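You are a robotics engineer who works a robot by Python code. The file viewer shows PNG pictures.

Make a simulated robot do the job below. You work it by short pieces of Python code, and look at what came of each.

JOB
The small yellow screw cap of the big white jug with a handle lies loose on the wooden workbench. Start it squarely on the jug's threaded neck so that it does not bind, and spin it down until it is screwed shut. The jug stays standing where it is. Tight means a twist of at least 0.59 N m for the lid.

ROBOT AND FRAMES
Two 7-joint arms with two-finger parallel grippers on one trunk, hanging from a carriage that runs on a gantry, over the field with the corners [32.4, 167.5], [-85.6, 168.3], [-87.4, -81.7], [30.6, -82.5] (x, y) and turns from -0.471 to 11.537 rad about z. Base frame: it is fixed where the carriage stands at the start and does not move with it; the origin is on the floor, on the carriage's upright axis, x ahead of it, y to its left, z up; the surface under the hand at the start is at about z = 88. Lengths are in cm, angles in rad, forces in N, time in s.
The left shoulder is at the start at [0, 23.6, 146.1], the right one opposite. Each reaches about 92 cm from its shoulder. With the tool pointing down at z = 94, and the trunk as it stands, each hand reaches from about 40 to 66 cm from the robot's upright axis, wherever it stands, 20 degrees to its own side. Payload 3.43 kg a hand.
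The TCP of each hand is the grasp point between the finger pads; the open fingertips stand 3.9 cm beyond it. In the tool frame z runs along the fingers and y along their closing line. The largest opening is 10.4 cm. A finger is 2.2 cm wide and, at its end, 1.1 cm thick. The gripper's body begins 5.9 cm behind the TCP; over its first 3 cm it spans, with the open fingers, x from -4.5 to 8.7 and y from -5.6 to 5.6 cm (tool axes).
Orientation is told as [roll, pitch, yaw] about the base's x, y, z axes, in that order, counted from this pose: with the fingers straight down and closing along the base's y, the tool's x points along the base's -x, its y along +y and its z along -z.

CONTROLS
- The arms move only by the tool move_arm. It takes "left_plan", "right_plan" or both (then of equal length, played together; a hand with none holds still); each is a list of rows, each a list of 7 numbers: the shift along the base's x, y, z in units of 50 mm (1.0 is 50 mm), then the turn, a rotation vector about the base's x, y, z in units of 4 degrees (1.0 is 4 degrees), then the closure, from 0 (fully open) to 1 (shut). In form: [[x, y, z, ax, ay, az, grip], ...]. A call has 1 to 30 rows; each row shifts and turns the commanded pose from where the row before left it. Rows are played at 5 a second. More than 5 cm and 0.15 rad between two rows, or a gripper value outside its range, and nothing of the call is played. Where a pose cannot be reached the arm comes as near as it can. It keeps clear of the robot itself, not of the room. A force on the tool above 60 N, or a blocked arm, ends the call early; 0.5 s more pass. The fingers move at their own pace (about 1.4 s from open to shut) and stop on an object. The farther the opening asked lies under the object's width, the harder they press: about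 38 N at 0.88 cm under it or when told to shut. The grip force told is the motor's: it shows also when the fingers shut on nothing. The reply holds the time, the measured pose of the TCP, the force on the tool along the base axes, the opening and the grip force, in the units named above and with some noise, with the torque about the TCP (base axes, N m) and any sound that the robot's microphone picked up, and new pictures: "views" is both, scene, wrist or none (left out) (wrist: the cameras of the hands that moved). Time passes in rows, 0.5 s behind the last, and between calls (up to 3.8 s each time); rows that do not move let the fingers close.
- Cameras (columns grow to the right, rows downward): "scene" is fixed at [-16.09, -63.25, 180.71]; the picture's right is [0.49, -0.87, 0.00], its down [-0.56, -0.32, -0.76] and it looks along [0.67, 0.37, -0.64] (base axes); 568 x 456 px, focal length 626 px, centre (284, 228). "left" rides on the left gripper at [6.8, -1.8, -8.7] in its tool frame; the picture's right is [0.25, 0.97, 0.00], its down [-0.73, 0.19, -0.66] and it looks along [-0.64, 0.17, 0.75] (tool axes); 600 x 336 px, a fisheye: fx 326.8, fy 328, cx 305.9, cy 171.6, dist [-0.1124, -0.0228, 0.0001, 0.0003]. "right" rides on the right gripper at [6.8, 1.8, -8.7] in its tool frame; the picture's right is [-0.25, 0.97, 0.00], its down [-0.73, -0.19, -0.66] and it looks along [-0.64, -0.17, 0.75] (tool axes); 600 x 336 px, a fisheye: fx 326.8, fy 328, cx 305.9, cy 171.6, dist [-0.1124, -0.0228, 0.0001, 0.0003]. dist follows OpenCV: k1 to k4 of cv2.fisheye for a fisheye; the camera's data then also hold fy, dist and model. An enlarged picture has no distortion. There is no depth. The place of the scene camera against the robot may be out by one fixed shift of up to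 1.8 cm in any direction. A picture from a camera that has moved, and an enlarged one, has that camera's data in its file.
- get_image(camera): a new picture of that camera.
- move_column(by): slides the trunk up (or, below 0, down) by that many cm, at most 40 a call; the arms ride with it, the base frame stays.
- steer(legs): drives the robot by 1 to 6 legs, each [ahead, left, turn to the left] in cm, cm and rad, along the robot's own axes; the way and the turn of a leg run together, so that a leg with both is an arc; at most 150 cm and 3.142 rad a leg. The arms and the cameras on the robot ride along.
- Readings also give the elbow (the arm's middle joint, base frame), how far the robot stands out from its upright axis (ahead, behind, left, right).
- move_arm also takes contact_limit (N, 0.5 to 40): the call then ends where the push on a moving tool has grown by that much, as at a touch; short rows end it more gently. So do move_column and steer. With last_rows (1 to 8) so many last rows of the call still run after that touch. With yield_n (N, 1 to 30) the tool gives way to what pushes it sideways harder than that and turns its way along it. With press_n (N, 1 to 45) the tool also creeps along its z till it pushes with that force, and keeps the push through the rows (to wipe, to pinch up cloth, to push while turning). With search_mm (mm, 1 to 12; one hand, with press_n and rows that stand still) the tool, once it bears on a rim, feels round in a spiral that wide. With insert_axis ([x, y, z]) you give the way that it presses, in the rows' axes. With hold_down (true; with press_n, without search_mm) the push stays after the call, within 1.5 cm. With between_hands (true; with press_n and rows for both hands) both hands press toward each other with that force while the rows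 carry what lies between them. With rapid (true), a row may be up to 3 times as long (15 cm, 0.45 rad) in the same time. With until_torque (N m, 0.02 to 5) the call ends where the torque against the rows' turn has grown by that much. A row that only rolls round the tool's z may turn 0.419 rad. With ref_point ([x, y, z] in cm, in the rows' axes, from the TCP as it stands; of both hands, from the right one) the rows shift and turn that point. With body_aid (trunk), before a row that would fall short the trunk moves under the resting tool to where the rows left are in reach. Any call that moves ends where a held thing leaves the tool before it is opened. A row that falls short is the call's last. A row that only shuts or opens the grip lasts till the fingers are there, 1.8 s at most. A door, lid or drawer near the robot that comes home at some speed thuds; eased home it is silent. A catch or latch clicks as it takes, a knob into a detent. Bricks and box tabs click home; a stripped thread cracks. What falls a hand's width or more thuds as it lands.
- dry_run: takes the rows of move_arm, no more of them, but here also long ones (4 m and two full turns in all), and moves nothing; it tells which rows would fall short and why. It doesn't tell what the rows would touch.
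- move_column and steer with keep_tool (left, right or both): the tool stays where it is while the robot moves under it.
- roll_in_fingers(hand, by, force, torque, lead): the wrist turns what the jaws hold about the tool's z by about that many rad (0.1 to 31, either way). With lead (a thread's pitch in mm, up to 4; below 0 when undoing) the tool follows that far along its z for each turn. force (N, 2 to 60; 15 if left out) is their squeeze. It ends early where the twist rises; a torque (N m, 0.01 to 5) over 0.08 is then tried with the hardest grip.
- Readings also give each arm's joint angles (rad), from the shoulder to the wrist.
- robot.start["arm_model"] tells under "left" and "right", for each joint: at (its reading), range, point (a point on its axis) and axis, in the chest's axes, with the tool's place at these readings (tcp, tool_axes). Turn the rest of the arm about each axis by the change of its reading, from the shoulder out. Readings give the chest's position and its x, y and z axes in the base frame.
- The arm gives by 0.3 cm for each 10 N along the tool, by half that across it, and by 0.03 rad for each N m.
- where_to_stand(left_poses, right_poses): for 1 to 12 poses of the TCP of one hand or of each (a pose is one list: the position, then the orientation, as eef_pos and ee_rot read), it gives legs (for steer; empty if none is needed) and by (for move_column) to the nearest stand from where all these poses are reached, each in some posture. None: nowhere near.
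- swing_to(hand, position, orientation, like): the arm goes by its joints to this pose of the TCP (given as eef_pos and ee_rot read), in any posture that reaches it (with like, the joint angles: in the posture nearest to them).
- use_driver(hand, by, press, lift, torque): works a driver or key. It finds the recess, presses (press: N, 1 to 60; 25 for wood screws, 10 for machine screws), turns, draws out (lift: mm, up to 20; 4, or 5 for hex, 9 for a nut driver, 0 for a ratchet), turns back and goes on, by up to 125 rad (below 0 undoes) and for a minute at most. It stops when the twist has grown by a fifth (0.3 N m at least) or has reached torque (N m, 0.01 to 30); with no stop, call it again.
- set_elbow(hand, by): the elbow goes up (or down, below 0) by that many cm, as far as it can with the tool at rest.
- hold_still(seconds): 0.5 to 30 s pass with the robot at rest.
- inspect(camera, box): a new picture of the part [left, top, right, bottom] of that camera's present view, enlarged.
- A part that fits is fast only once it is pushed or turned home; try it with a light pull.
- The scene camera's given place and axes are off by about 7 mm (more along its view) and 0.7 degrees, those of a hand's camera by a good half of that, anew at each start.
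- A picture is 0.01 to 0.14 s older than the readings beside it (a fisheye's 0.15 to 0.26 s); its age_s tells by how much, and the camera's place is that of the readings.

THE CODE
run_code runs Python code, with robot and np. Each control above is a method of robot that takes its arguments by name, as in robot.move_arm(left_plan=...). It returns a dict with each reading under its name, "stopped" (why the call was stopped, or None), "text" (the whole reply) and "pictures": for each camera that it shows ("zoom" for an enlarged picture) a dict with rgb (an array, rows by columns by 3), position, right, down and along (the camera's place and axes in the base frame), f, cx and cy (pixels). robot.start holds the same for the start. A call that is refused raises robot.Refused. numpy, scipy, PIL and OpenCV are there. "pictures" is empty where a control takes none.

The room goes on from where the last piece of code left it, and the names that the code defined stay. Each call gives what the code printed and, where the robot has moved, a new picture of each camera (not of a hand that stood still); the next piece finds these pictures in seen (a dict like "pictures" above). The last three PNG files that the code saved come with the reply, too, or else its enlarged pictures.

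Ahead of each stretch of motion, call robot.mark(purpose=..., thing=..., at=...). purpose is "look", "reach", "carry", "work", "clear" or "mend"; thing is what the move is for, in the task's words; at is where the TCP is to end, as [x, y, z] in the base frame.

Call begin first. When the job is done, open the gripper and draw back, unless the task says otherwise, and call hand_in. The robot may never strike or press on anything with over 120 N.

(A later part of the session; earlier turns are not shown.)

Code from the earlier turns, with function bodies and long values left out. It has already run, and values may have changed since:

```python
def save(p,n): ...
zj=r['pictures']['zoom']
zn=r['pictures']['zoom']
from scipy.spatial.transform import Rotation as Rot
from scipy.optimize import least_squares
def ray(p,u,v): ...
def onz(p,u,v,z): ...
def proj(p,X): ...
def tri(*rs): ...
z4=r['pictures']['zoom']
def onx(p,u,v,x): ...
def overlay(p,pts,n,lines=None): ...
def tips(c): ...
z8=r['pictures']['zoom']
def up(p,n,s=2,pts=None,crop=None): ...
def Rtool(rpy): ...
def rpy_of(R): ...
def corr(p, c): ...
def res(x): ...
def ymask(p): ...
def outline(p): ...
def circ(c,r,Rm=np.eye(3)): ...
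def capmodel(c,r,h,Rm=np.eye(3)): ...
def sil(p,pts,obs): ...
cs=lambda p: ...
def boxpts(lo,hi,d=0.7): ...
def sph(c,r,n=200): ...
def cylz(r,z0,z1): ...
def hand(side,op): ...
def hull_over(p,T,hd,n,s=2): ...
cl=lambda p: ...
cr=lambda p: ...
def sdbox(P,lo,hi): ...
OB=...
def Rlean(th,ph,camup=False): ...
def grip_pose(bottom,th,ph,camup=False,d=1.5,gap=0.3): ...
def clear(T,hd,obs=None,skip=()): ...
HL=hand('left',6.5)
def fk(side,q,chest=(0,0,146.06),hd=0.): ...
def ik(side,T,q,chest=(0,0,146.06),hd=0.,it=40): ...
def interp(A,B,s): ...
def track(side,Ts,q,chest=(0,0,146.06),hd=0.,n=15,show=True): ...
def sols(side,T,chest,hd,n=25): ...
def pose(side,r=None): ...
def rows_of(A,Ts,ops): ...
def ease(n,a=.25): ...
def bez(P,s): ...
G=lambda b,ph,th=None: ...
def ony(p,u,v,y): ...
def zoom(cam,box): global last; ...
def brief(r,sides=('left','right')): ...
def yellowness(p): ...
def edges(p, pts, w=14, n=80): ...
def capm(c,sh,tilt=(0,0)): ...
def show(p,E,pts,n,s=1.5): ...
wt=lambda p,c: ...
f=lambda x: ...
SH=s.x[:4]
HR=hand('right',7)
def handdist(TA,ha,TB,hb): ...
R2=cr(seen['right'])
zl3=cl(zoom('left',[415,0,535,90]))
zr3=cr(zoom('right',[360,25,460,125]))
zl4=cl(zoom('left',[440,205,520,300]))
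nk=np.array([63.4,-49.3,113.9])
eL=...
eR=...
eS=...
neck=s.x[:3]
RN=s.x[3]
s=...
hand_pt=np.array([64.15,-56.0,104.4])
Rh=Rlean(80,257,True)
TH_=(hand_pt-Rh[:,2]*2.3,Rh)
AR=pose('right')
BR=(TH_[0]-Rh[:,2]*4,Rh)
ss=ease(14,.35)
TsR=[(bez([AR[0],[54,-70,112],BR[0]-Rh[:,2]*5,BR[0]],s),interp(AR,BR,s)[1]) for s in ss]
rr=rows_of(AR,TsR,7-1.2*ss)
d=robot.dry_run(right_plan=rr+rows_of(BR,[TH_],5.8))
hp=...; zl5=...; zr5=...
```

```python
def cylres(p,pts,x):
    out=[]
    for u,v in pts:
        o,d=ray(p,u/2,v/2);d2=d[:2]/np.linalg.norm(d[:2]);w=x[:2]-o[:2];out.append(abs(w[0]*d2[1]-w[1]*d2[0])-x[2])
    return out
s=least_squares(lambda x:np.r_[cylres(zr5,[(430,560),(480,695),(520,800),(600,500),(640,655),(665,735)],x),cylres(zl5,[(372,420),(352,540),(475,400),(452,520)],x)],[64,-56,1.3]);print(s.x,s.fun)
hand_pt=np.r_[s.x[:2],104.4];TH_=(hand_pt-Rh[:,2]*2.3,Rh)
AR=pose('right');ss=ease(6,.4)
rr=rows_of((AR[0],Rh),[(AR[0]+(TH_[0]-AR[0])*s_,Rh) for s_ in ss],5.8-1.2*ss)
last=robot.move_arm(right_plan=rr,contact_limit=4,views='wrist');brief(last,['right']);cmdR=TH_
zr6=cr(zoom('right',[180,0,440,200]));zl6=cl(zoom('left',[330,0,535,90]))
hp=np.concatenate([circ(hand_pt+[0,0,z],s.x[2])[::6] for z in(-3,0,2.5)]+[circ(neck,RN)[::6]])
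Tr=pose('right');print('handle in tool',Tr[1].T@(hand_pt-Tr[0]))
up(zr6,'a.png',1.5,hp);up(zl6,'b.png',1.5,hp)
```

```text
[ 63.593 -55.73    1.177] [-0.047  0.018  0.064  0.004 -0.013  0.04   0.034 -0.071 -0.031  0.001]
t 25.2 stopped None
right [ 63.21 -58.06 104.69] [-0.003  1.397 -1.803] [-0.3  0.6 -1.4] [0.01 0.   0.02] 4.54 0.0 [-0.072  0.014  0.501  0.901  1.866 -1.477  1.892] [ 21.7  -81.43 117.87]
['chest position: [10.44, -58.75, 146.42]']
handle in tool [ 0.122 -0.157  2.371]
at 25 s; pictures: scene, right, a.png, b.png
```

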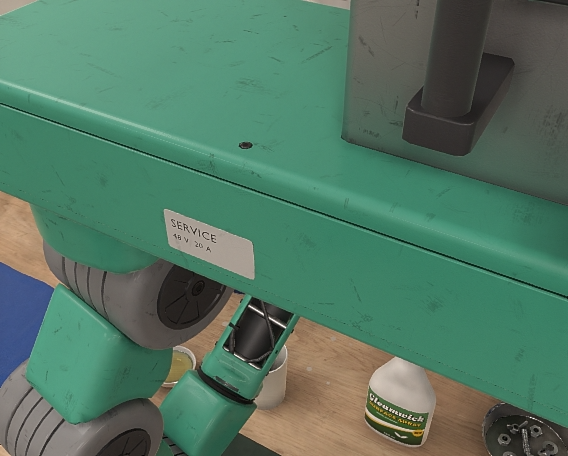

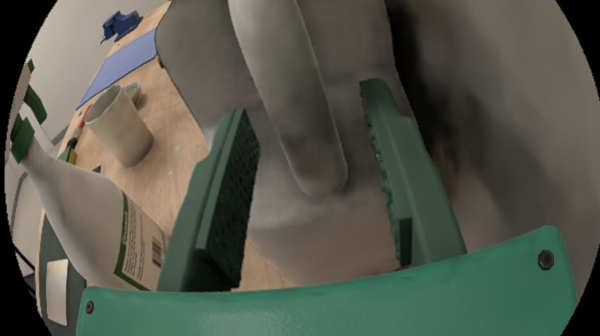

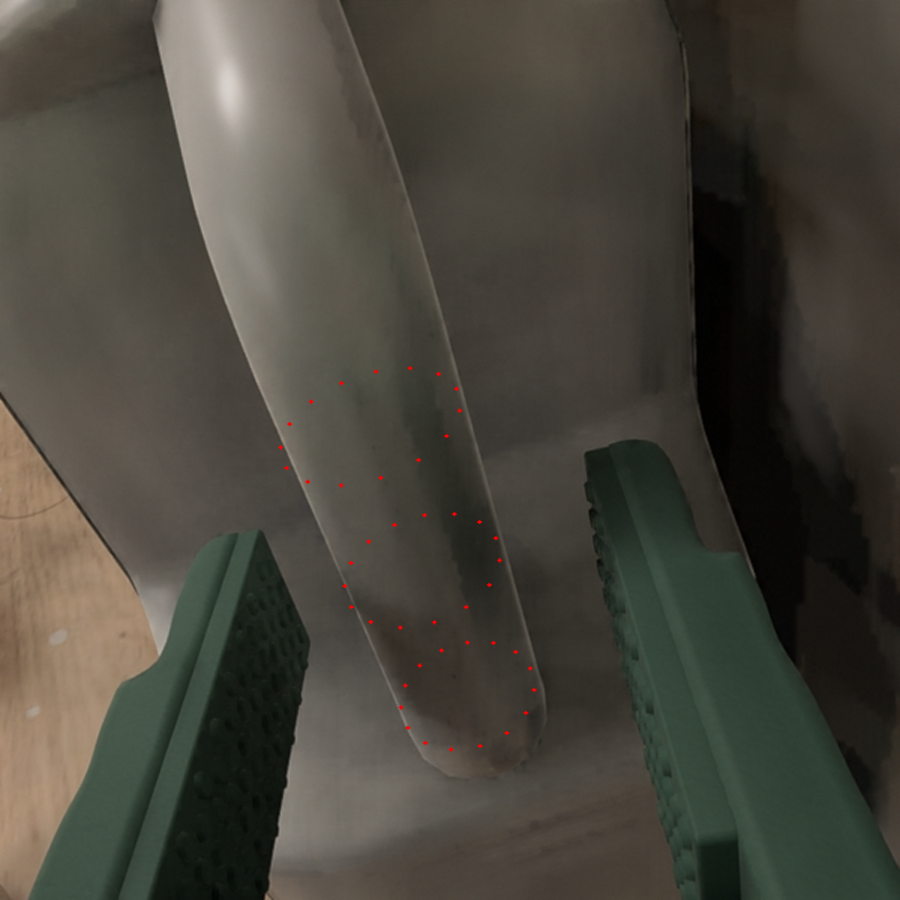

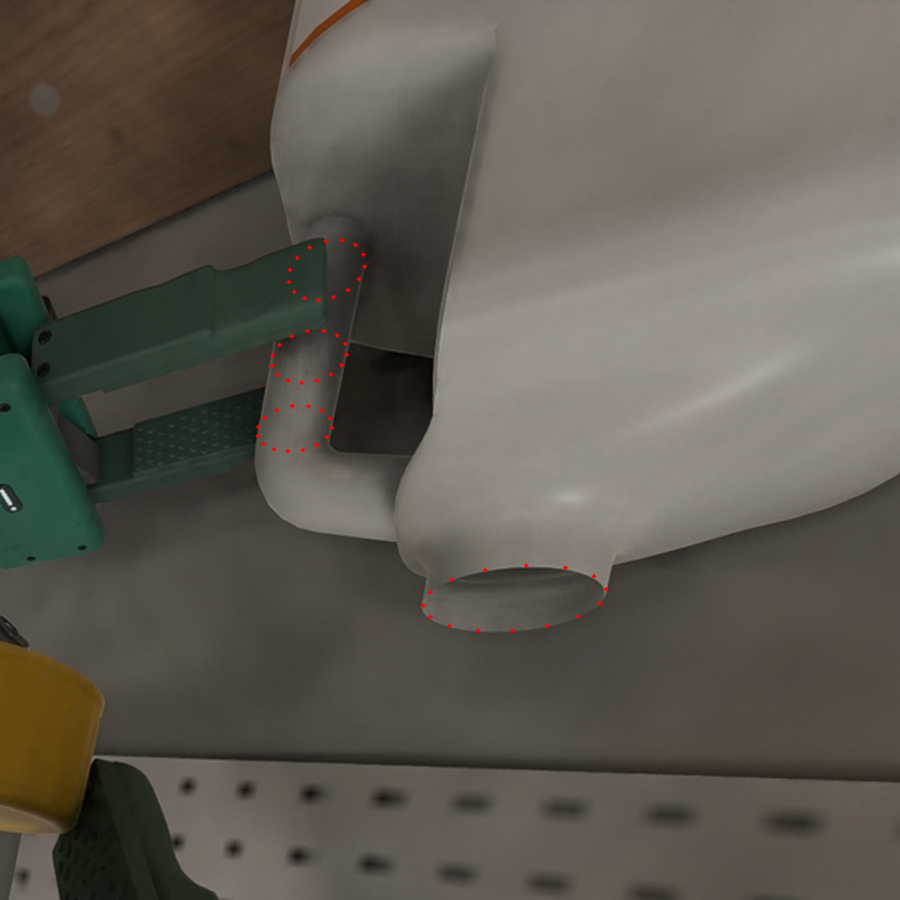

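```python
B=(cmdR[0]-Rh[:,1]*.1+Rh[:,2]*.1,Rh)
last=robot.move_arm(right_plan=rows_of(cmdR,[B,B,B,B],[3.8,3.0,0,0]),views='wrist');brief(last,['right']);cmdR=B
zl7=cl(zoom('left',[415,0,535,90]));up(zl7,'a.png',2,circ(neck,RN)[::6])
zr7=cr(zoom('right',[60,0,300,10]));print(zr7['f'],zr7['cx'],zr7['cy']);up(zr7,'b.png',2,circ(neck,RN)[::6])
```

```text
t 26.9 stopped None
right [ 63.19 -58.02 104.76] [-0.003  1.397 -1.803] [ 0.8 -0.1  0.3] [ 0.01  0.02 -0.06] 2.45 37.7 [-0.075  0.007  0.503  0.908  1.864 -1.473  1.892] [ 21.55 -81.78 117.74]
['chest position: [10.44, -58.75, 146.42]']
372.6 607.5 614.9
at 27 s; pictures: scene, right, a.png, b.png
```

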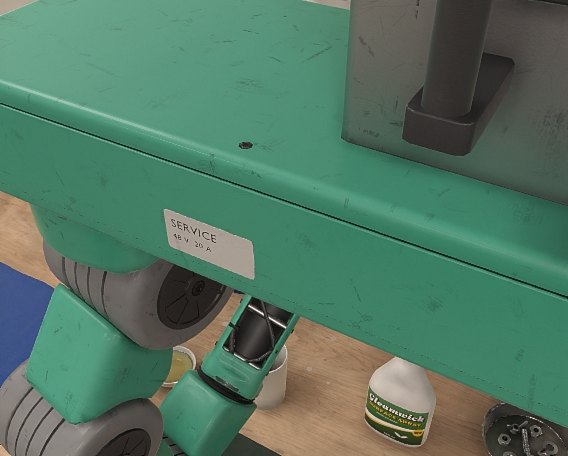

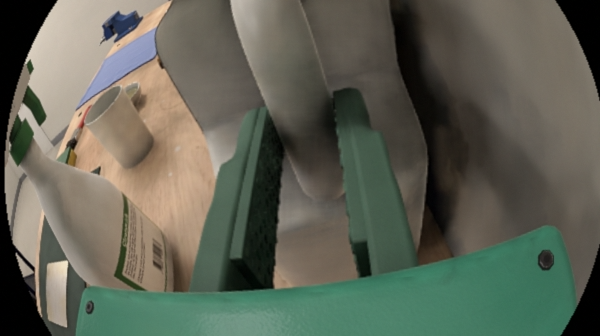

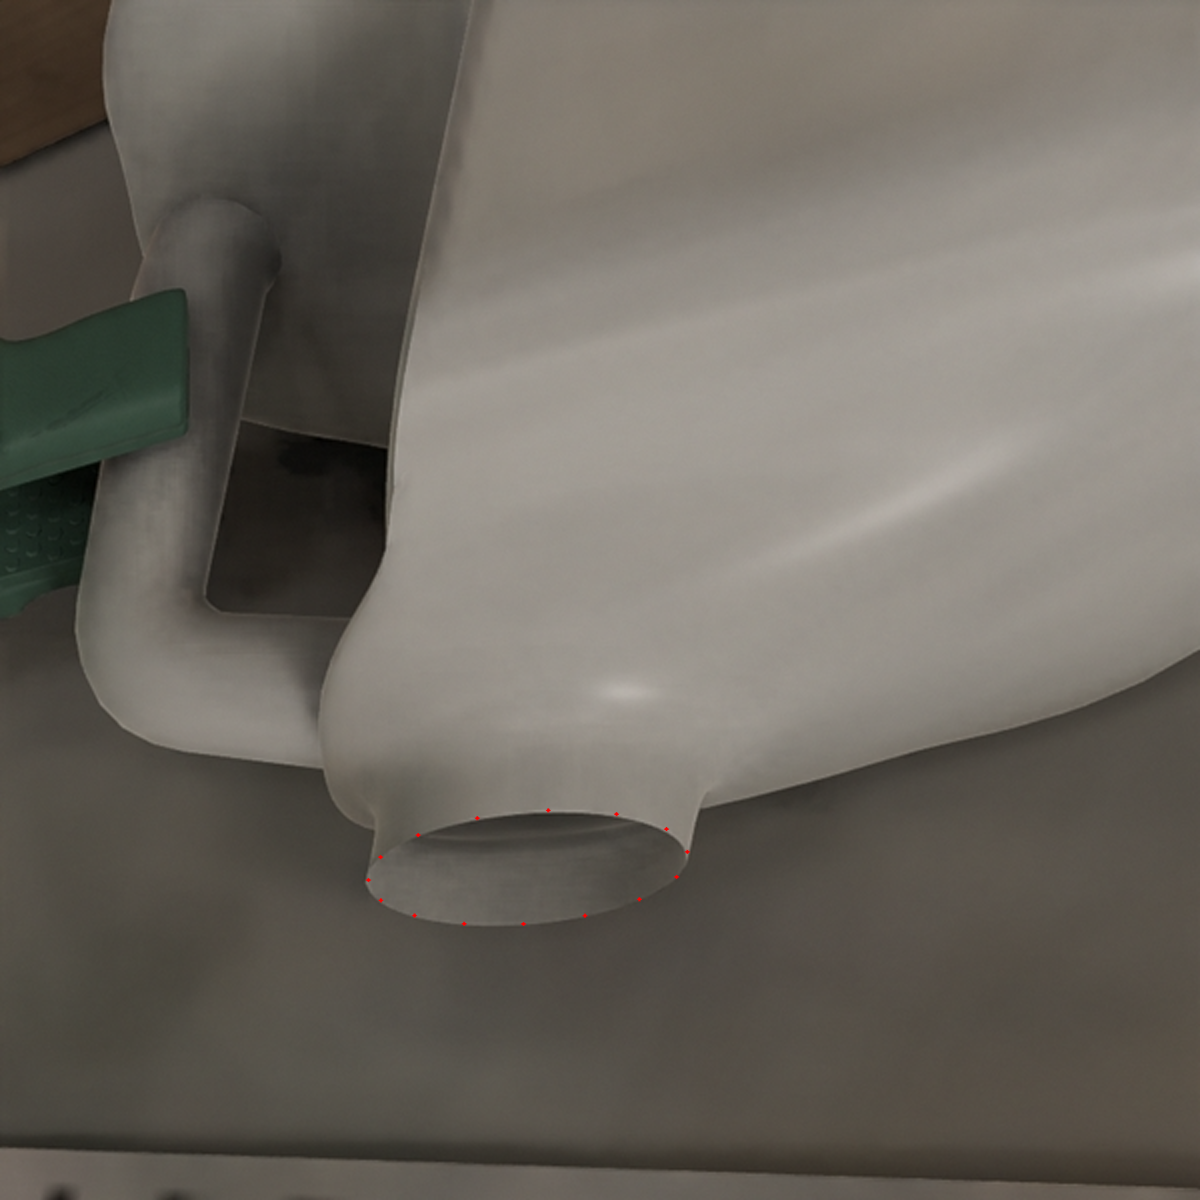

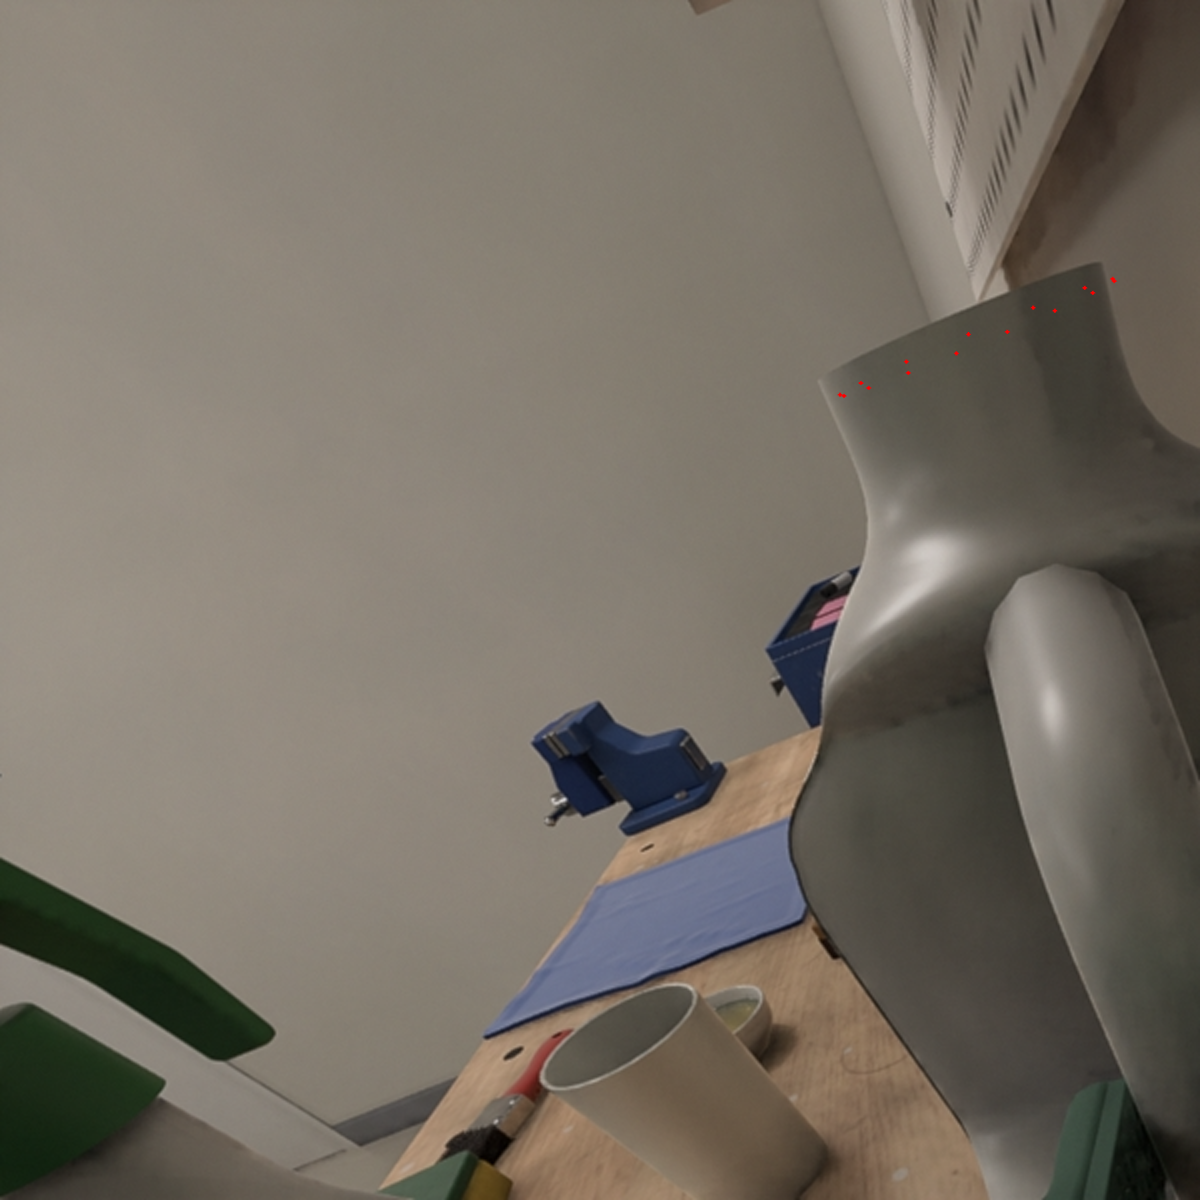

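```python
capT=np.array([1.60,0.05,3.80])
def C(b,ph,th=50):
    R=Rlean(th,ph);return np.array(b,float)-R@capT,R
TRh=pose('right');HR2=hand('right',2.45);HR2['conn']=HR['conn']
for dz in (.8,-1,-1.8):
    print(dz,[(ph,)+clear(C(neck+[0,0,dz],ph),HL,skip=('fing',))+(handdist(C(neck+[0,0,dz],ph),HL,TRh,HR2),) for ph in (145,155,170,190,210,225,235,240)])
A=pose('left');b0=A[0]+A[1]@capT;b1=neck+[0,0,.85];PH0=234
ss=ease(22,.25);u=np.array([np.cos(np.radians(215)),np.sin(np.radians(215)),0])
TsL=[C(bez([b0,b0+[2,0,-2],b1+u*9+[0,0,0.2],b1+u*4,b1],s),130.5+(PH0-130.5)*s) for s in ss]
print([clear(T,HL)[0] for T in TsL]);print([handdist(T,HL,TRh,HR2) for T in TsL])
rl=rows_of(A,TsL,0);print(max(np.linalg.norm(r[3:6]) for r in rl)*np.radians(4));print(robot.dry_run(left_plan=rl+rows_of(TsL[-1],[C(neck-[0,0,1],ph) for ph in (234,210,180,155)],0))['text'])
```

```text
0.8 [(145, -0.2, 'conn', 'shelf', 9.2), (155, 0.2, 'conn', 'shelf', 9.2), (170, 0.8, 'conn', 'shelf', 9.3), (190, 1.1, 'conn', 'shelf', 9.3), (210, 1.1, 'conn', 'shelf', 9.1), (225, 1.5, 'conn', 'shelf', 7.2), (235, 2.0, 'conn', 'shelf', 4.9), (240, 2.2, 'conn', 'shelf', 3.8)]
-1 [(145, 0.9, 'conn', 'shelf', 7.5), (155, 1.5, 'conn', 'shelf', 7.4), (170, 2.2, 'conn', 'shelf', 7.5), (190, 2.4, 'conn', 'shelf', 7.5), (210, 2.5, 'conn', 'shelf', 7.7), (225, 2.8, 'conn', 'shelf', 6.7), (235, 3.2, 'conn', 'shelf', 4.2), (240, 3.2, 'body', 'peg', 3.0)]
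-1.8 [(145, 1.7, 'conn', 'shelf', 6.7), (155, 2.1, 'conn', 'shelf', 6.7), (170, 2.8, 'conn', 'shelf', 6.7), (190, 3.0, 'conn', 'shelf', 6.8), (210, 3.1, 'conn', 'shelf', 7.0), (225, 3.4, 'conn', 'shelf', 6.1), (235, 3.8, 'body', 'peg', 4.1), (240, 3.2, 'body', 'peg', 2.8)]
[7.3, 7.2, 7.0, 6.8, 6.8, 6.9, 6.8, 6.0, 5.2, 4.5, 4.0, 3.7, 3.7, 3.8, 3.6, 3.4, 3.3, 2.7, 2.2, 2.0, 1.7, 1.6]
[16.9, 16.8, 16.4, 15.5, 14.5, 13.3, 12.1, 10.9, 10.0, 9.2, 8.8, 8.3, 8.1, 8.3, 8.5, 8.7, 8.2, 7.7, 7.2, 6.2, 5.4, 5.2]
0.10020793394515207
every row is in reach
at 27 s; pictures: scene
```

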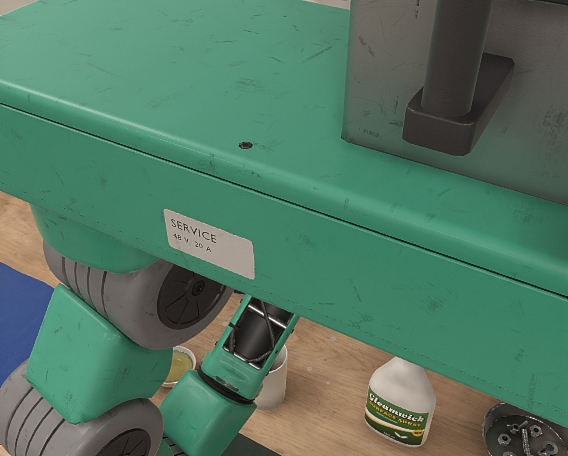

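```python
robot.mark(purpose='carry',thing='small yellow screw cap',at=[float(v) for v in C(neck-[0,0,1],PH0)[0]])
last=robot.move_arm(left_plan=rl,views='wrist');brief(last);cmdL=TsL[-1]
Tl=pose('left');cb=Tl[0]+Tl[1]@capT;print('cap',cb)
zl8=cl(zoom('left',[220,0,420,160]));up(zl8,'a.png',2,np.r_[circ(neck,RN)[::6],circ(cb,2.38)[::6]])
zr8=cr(zoom('right',[70,0,380,6]));up(zr8,'b.png',4,np.r_[circ(neck,RN)[::6],circ(cb,2.38)[::6]],crop=[250,0,550,300])
```

```text
t 31.9 stopped None
left [ 62.79 -51.1  119.14] [-0.002 -0.871  0.945] [-14.   -8.2  21.8] [-0.03  0.35  0.12] 4.76 36.8 [-0.602  0.147  0.59   1.257 -0.075 -2.288  2.054] [ 23.21 -44.31 120.87]
right [ 63.38 -57.69 104.99] [-0.12   1.407 -1.927] [4.3 6.5 1.9] [ 0.42  0.55 -0.26] 2.55 37.9 [-0.079  0.01   0.501  0.902  1.874 -1.461  1.901] [ 21.88 -81.31 118.  ]
['chest position: [10.46, -58.73, 146.42]']
cap [ 63.855 -49.554 115.469]
at 32 s; pictures: scene, right, left, a.png, b.png
```

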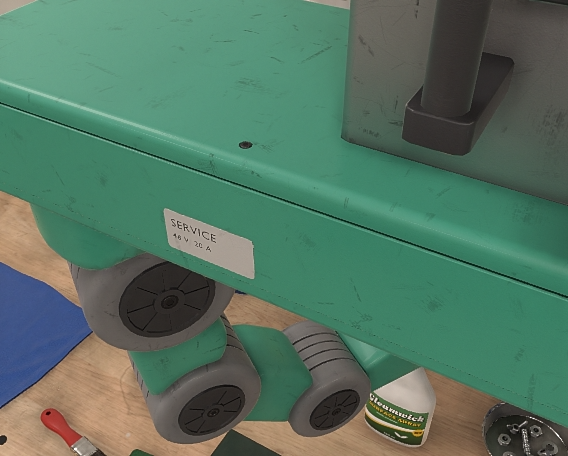

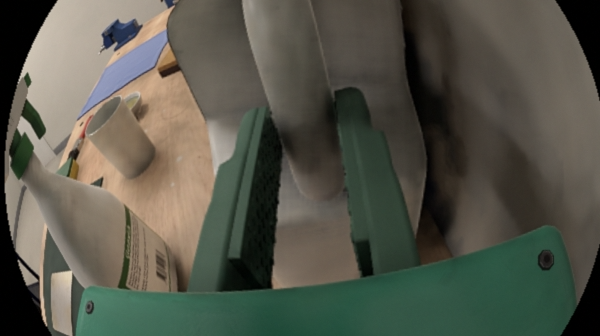

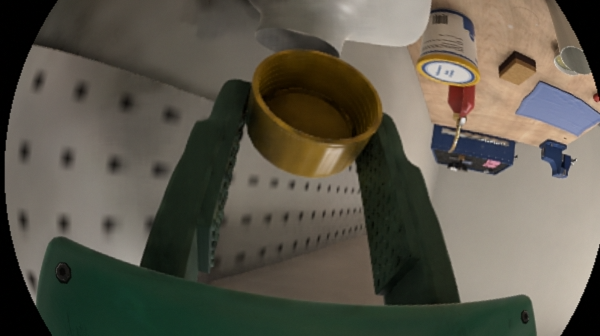

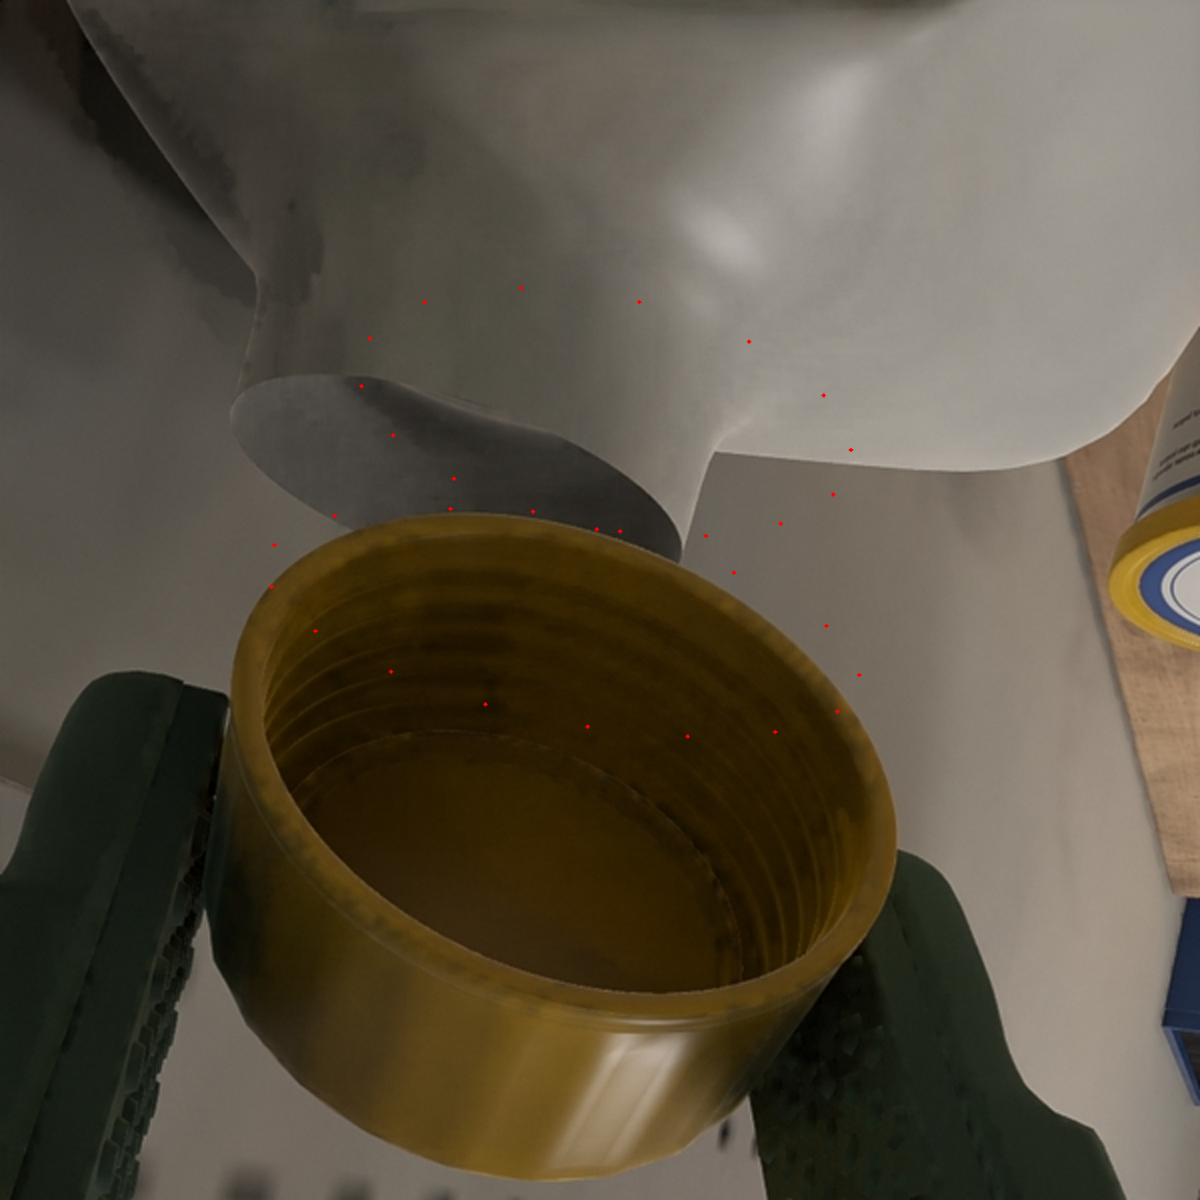

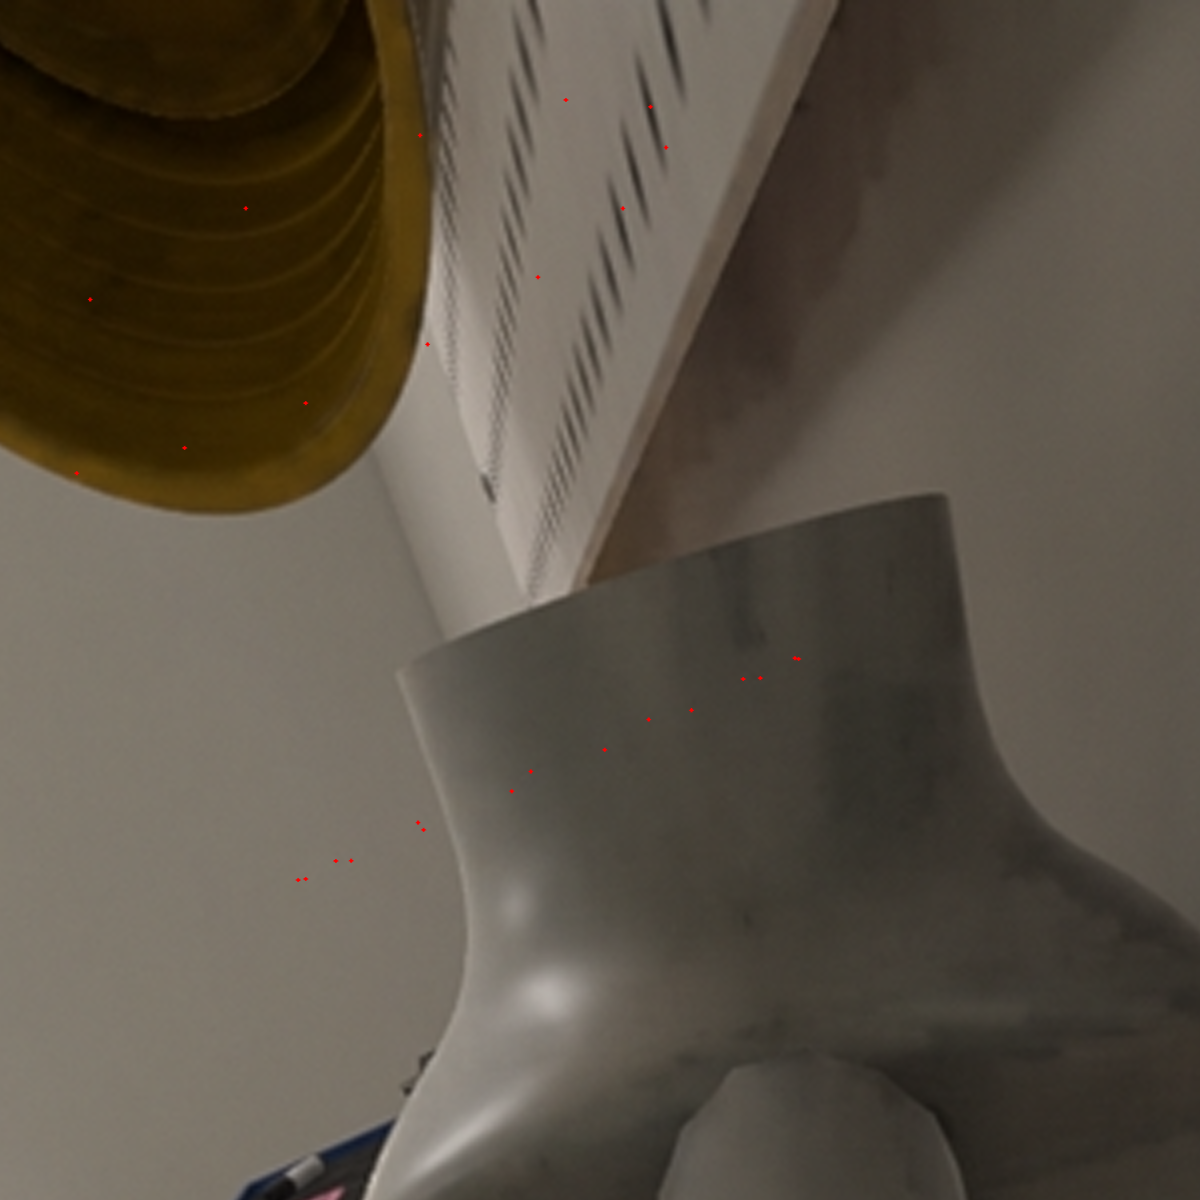

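```python
Rt=lambda t:Rot.from_rotvec([t[0],t[1],0]).as_matrix()
eN=np.array([(230,415),(245,389),(290,376),(350,375),(390,382),(570,440),(630,481),(670,524),(682,555),(340,522),(290,495),(245,452)])/2
eN2=np.array([(397,673),(450,638),(580,588),(720,545),(860,505),(945,494)])/4+[250,0]
s=least_squares(lambda x:sil(zl8,circ(x[:3],RN,Rt(x[3:])),eN),np.r_[neck+[1.5,0,.5],0,0]);print('neck L',s.x[:3],np.degrees(s.x[3:]),np.abs(s.fun).mean());nfit=s.x
s=least_squares(lambda x:np.r_[sil(zl8,circ(x[:3],RN,Rt(x[3:])),eN),sil(zr8,circ(x[:3],RN,Rt(x[3:])),eN2)],s.x);print('neck LR',s.x[:3],np.degrees(s.x[3:]),np.abs(s.fun).mean())
eC=np.array([(232,680),(262,600),(350,532),(470,512),(600,533),(720,585),(830,685),(888,780),(896,860),(860,945),(800,1030),(700,1135),(570,1180),(420,1155),(290,1075),(215,965),(206,880),(218,770)])/2
ax=np.array([np.sin(np.radians(234)),-np.cos(np.radians(234))])
s=least_squares(lambda x:sil(zl8,capm(x[:3],SH,x[3:]),eC),np.r_[cb+[-.6,-.8,.4],ax*.8]);print('cap',s.x[:3],np.degrees(s.x[3:]),np.degrees(np.linalg.norm(s.x[3:])),np.abs(s.fun).mean());cfit=s.x
show(zl8,eC,capm(s.x[:3],SH,s.x[3:]),'a.png')
print('cap in tool',Tl[1].T@(cfit[:3]-Tl[0]),Tl[1].T@Rt(cfit[3:])[:,2])
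P=(circ(cfit[:3],2.38,Rt(cfit[3:]))-nfit[:3])@Rt(nfit[3:]);print(np.c_[np.hypot(P[:,0],P[:,1]),P[:,2]][::4].round(2).tolist())
print('cmd',cmdL[0],'meas',Tl[0])
zw3=cl(zoom('left',[150,0,450,6]));up(zw3,'b.png',2)
zr9=cr(zoom('right',[30,0,400,6]));up(zr9,'c.png',2)
```

```text
neck L [ 65.747 -48.506 113.802] [0.368 4.837] 0.48751946574173566
neck LR [ 65.613 -48.703 113.905] [0.022 5.02 ] 0.8479871548326936
cap [ 62.754 -51.057 116.685] [-43.852  33.598] 55.243642777447796 0.6839239853110934
cap in tool [1.868 0.058 1.592] [-0.965 -0.022  0.261]
[[3.24, 1.62], [2.86, 1.22], [2.62, 0.93], [2.63, 0.77], [2.89, 0.76], [3.35, 0.89], [3.88, 1.15], [4.41, 1.53], [4.88, 2.0], [5.25, 2.52], [5.52, 3.04], [5.67, 3.54], [5.73, 3.96], [5.7, 4.28], [5.61, 4.48], [5.47, 4.53], [5.3, 4.43], [5.11, 4.2], [4.87, 3.85], [4.59, 3.4], [4.26, 2.89], [3.87, 2.36], [3.45, 1.86]]
cmd [ 63.203 -50.326 117.863] meas [ 62.79 -51.1  119.14]
at 32 s; pictures: a.png, b.png, c.png
```

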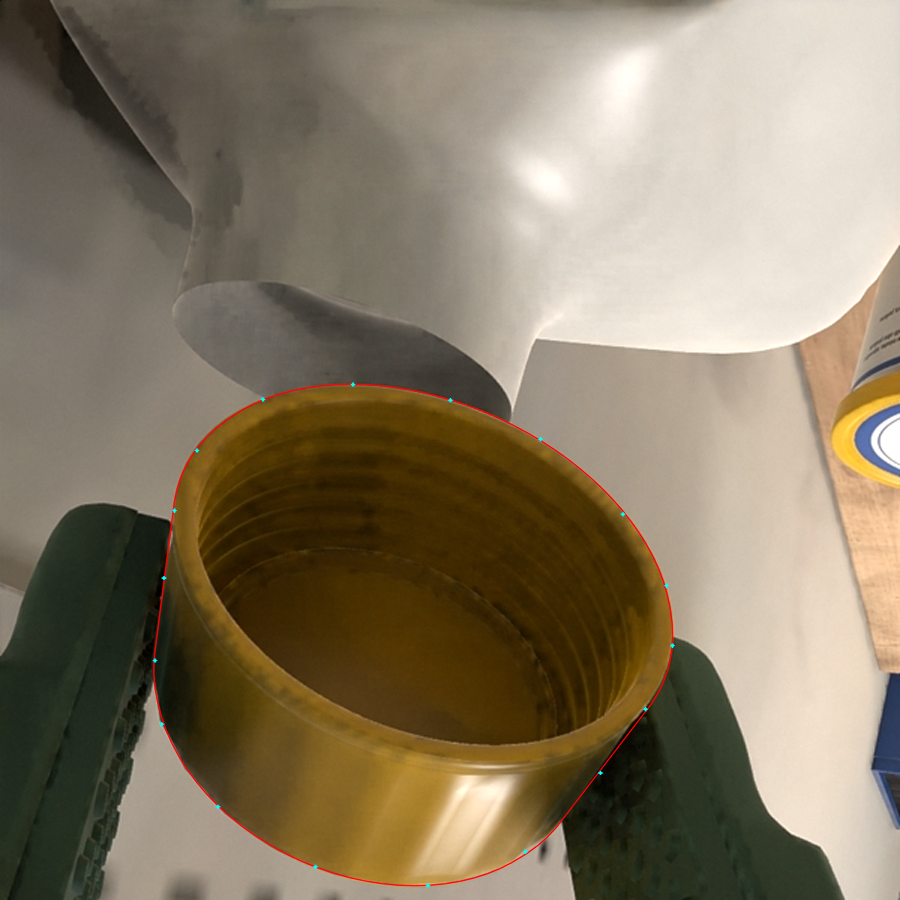

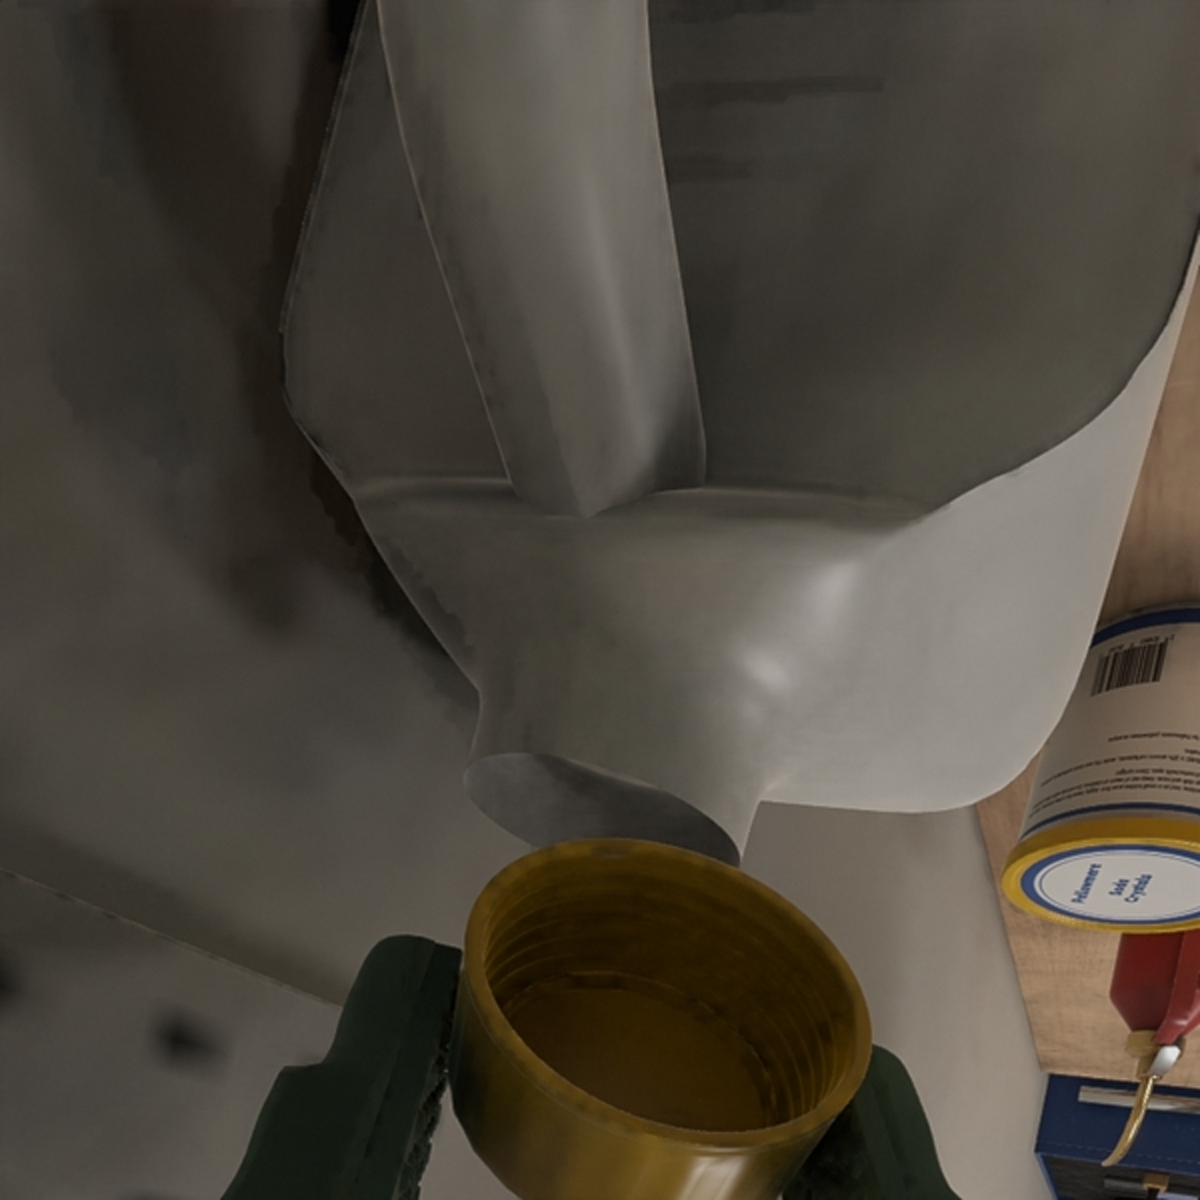

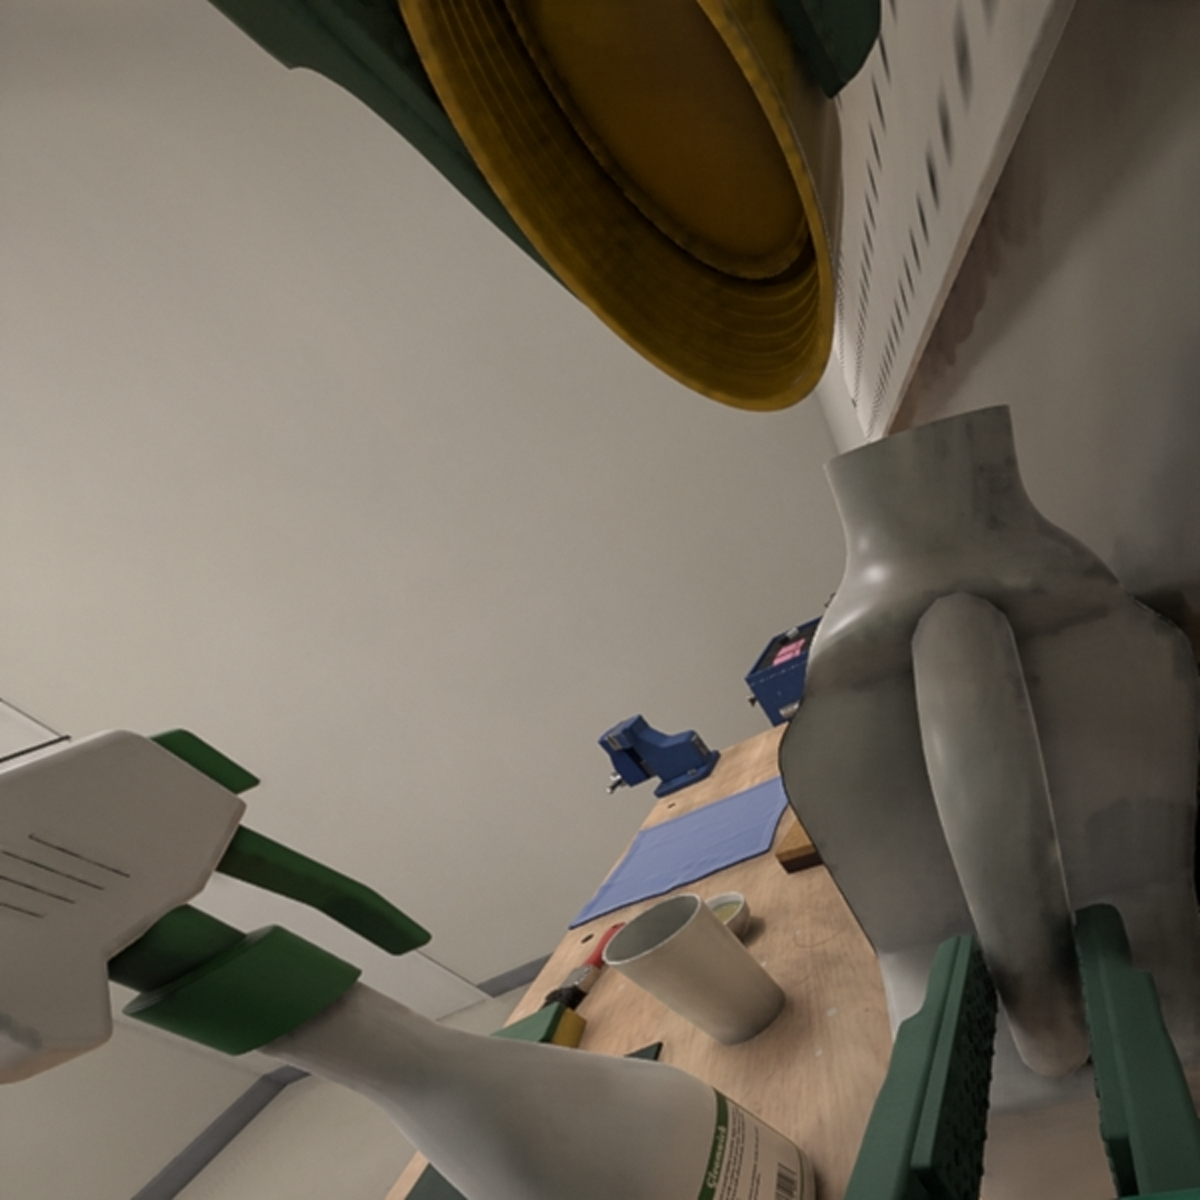

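```python
u=np.array([np.cos(np.radians(215)),np.sin(np.radians(215)),0])
A=cmdL;B=(A[0]+u*4.5+[0,0,1.5],A[1]);ss=ease(9,.3)
Ts=[interp(A,B,s) for s in ss];print([(clear(T,HL)[0],handdist(T,HL,TRh,HR2)) for T in Ts])
robot.mark(purpose='mend',thing='small yellow screw cap, tipped in the fingers',at=[float(v) for v in B[0]])
last=robot.move_arm(left_plan=rows_of(A,Ts,0),views='wrist');brief(last);cmdL=B;print(B[0])
zl9=cl(zoom('left',[220,0,420,160]));up(zl9,'a.png',2,circ(neck,RN)[::6])
zr9=cr(zoom('right',[60,0,300,10]));up(zr9,'b.png',2,circ(neck,RN)[::6])
```

```text
[(1.7, 5.3), (1.9, 5.5), (2.2, 5.9), (2.6, 6.3), (3.0, 6.6), (3.4, 7.0), (3.9, 7.4), (4.3, 7.5), (4.4, 7.5)]
t 34.4 stopped None
left [ 59.53 -52.89 119.41] [ 0.006 -0.87   0.937] [ 0.5 -0.2 -0.2] [-0.02 -0.01  0.01] 4.76 36.2 [-0.668  0.084  0.627  1.306 -0.024 -2.393  2.142] [ 21.82 -44.31 120.33]
right [ 62.68 -57.9  104.63] [ 0.005  1.398 -1.78 ] [-6.6  1.6  1.5] [-0.07 -0.01  0.38] 2.42 37.9 [-0.073  0.01   0.501  0.902  1.869 -1.492  1.894] [ 21.88 -81.31 118.  ]
['chest position: [10.23, -58.85, 146.36]']
[ 59.516 -52.907 119.363]
at 34 s; pictures: scene, right, left, a.png, b.png
```

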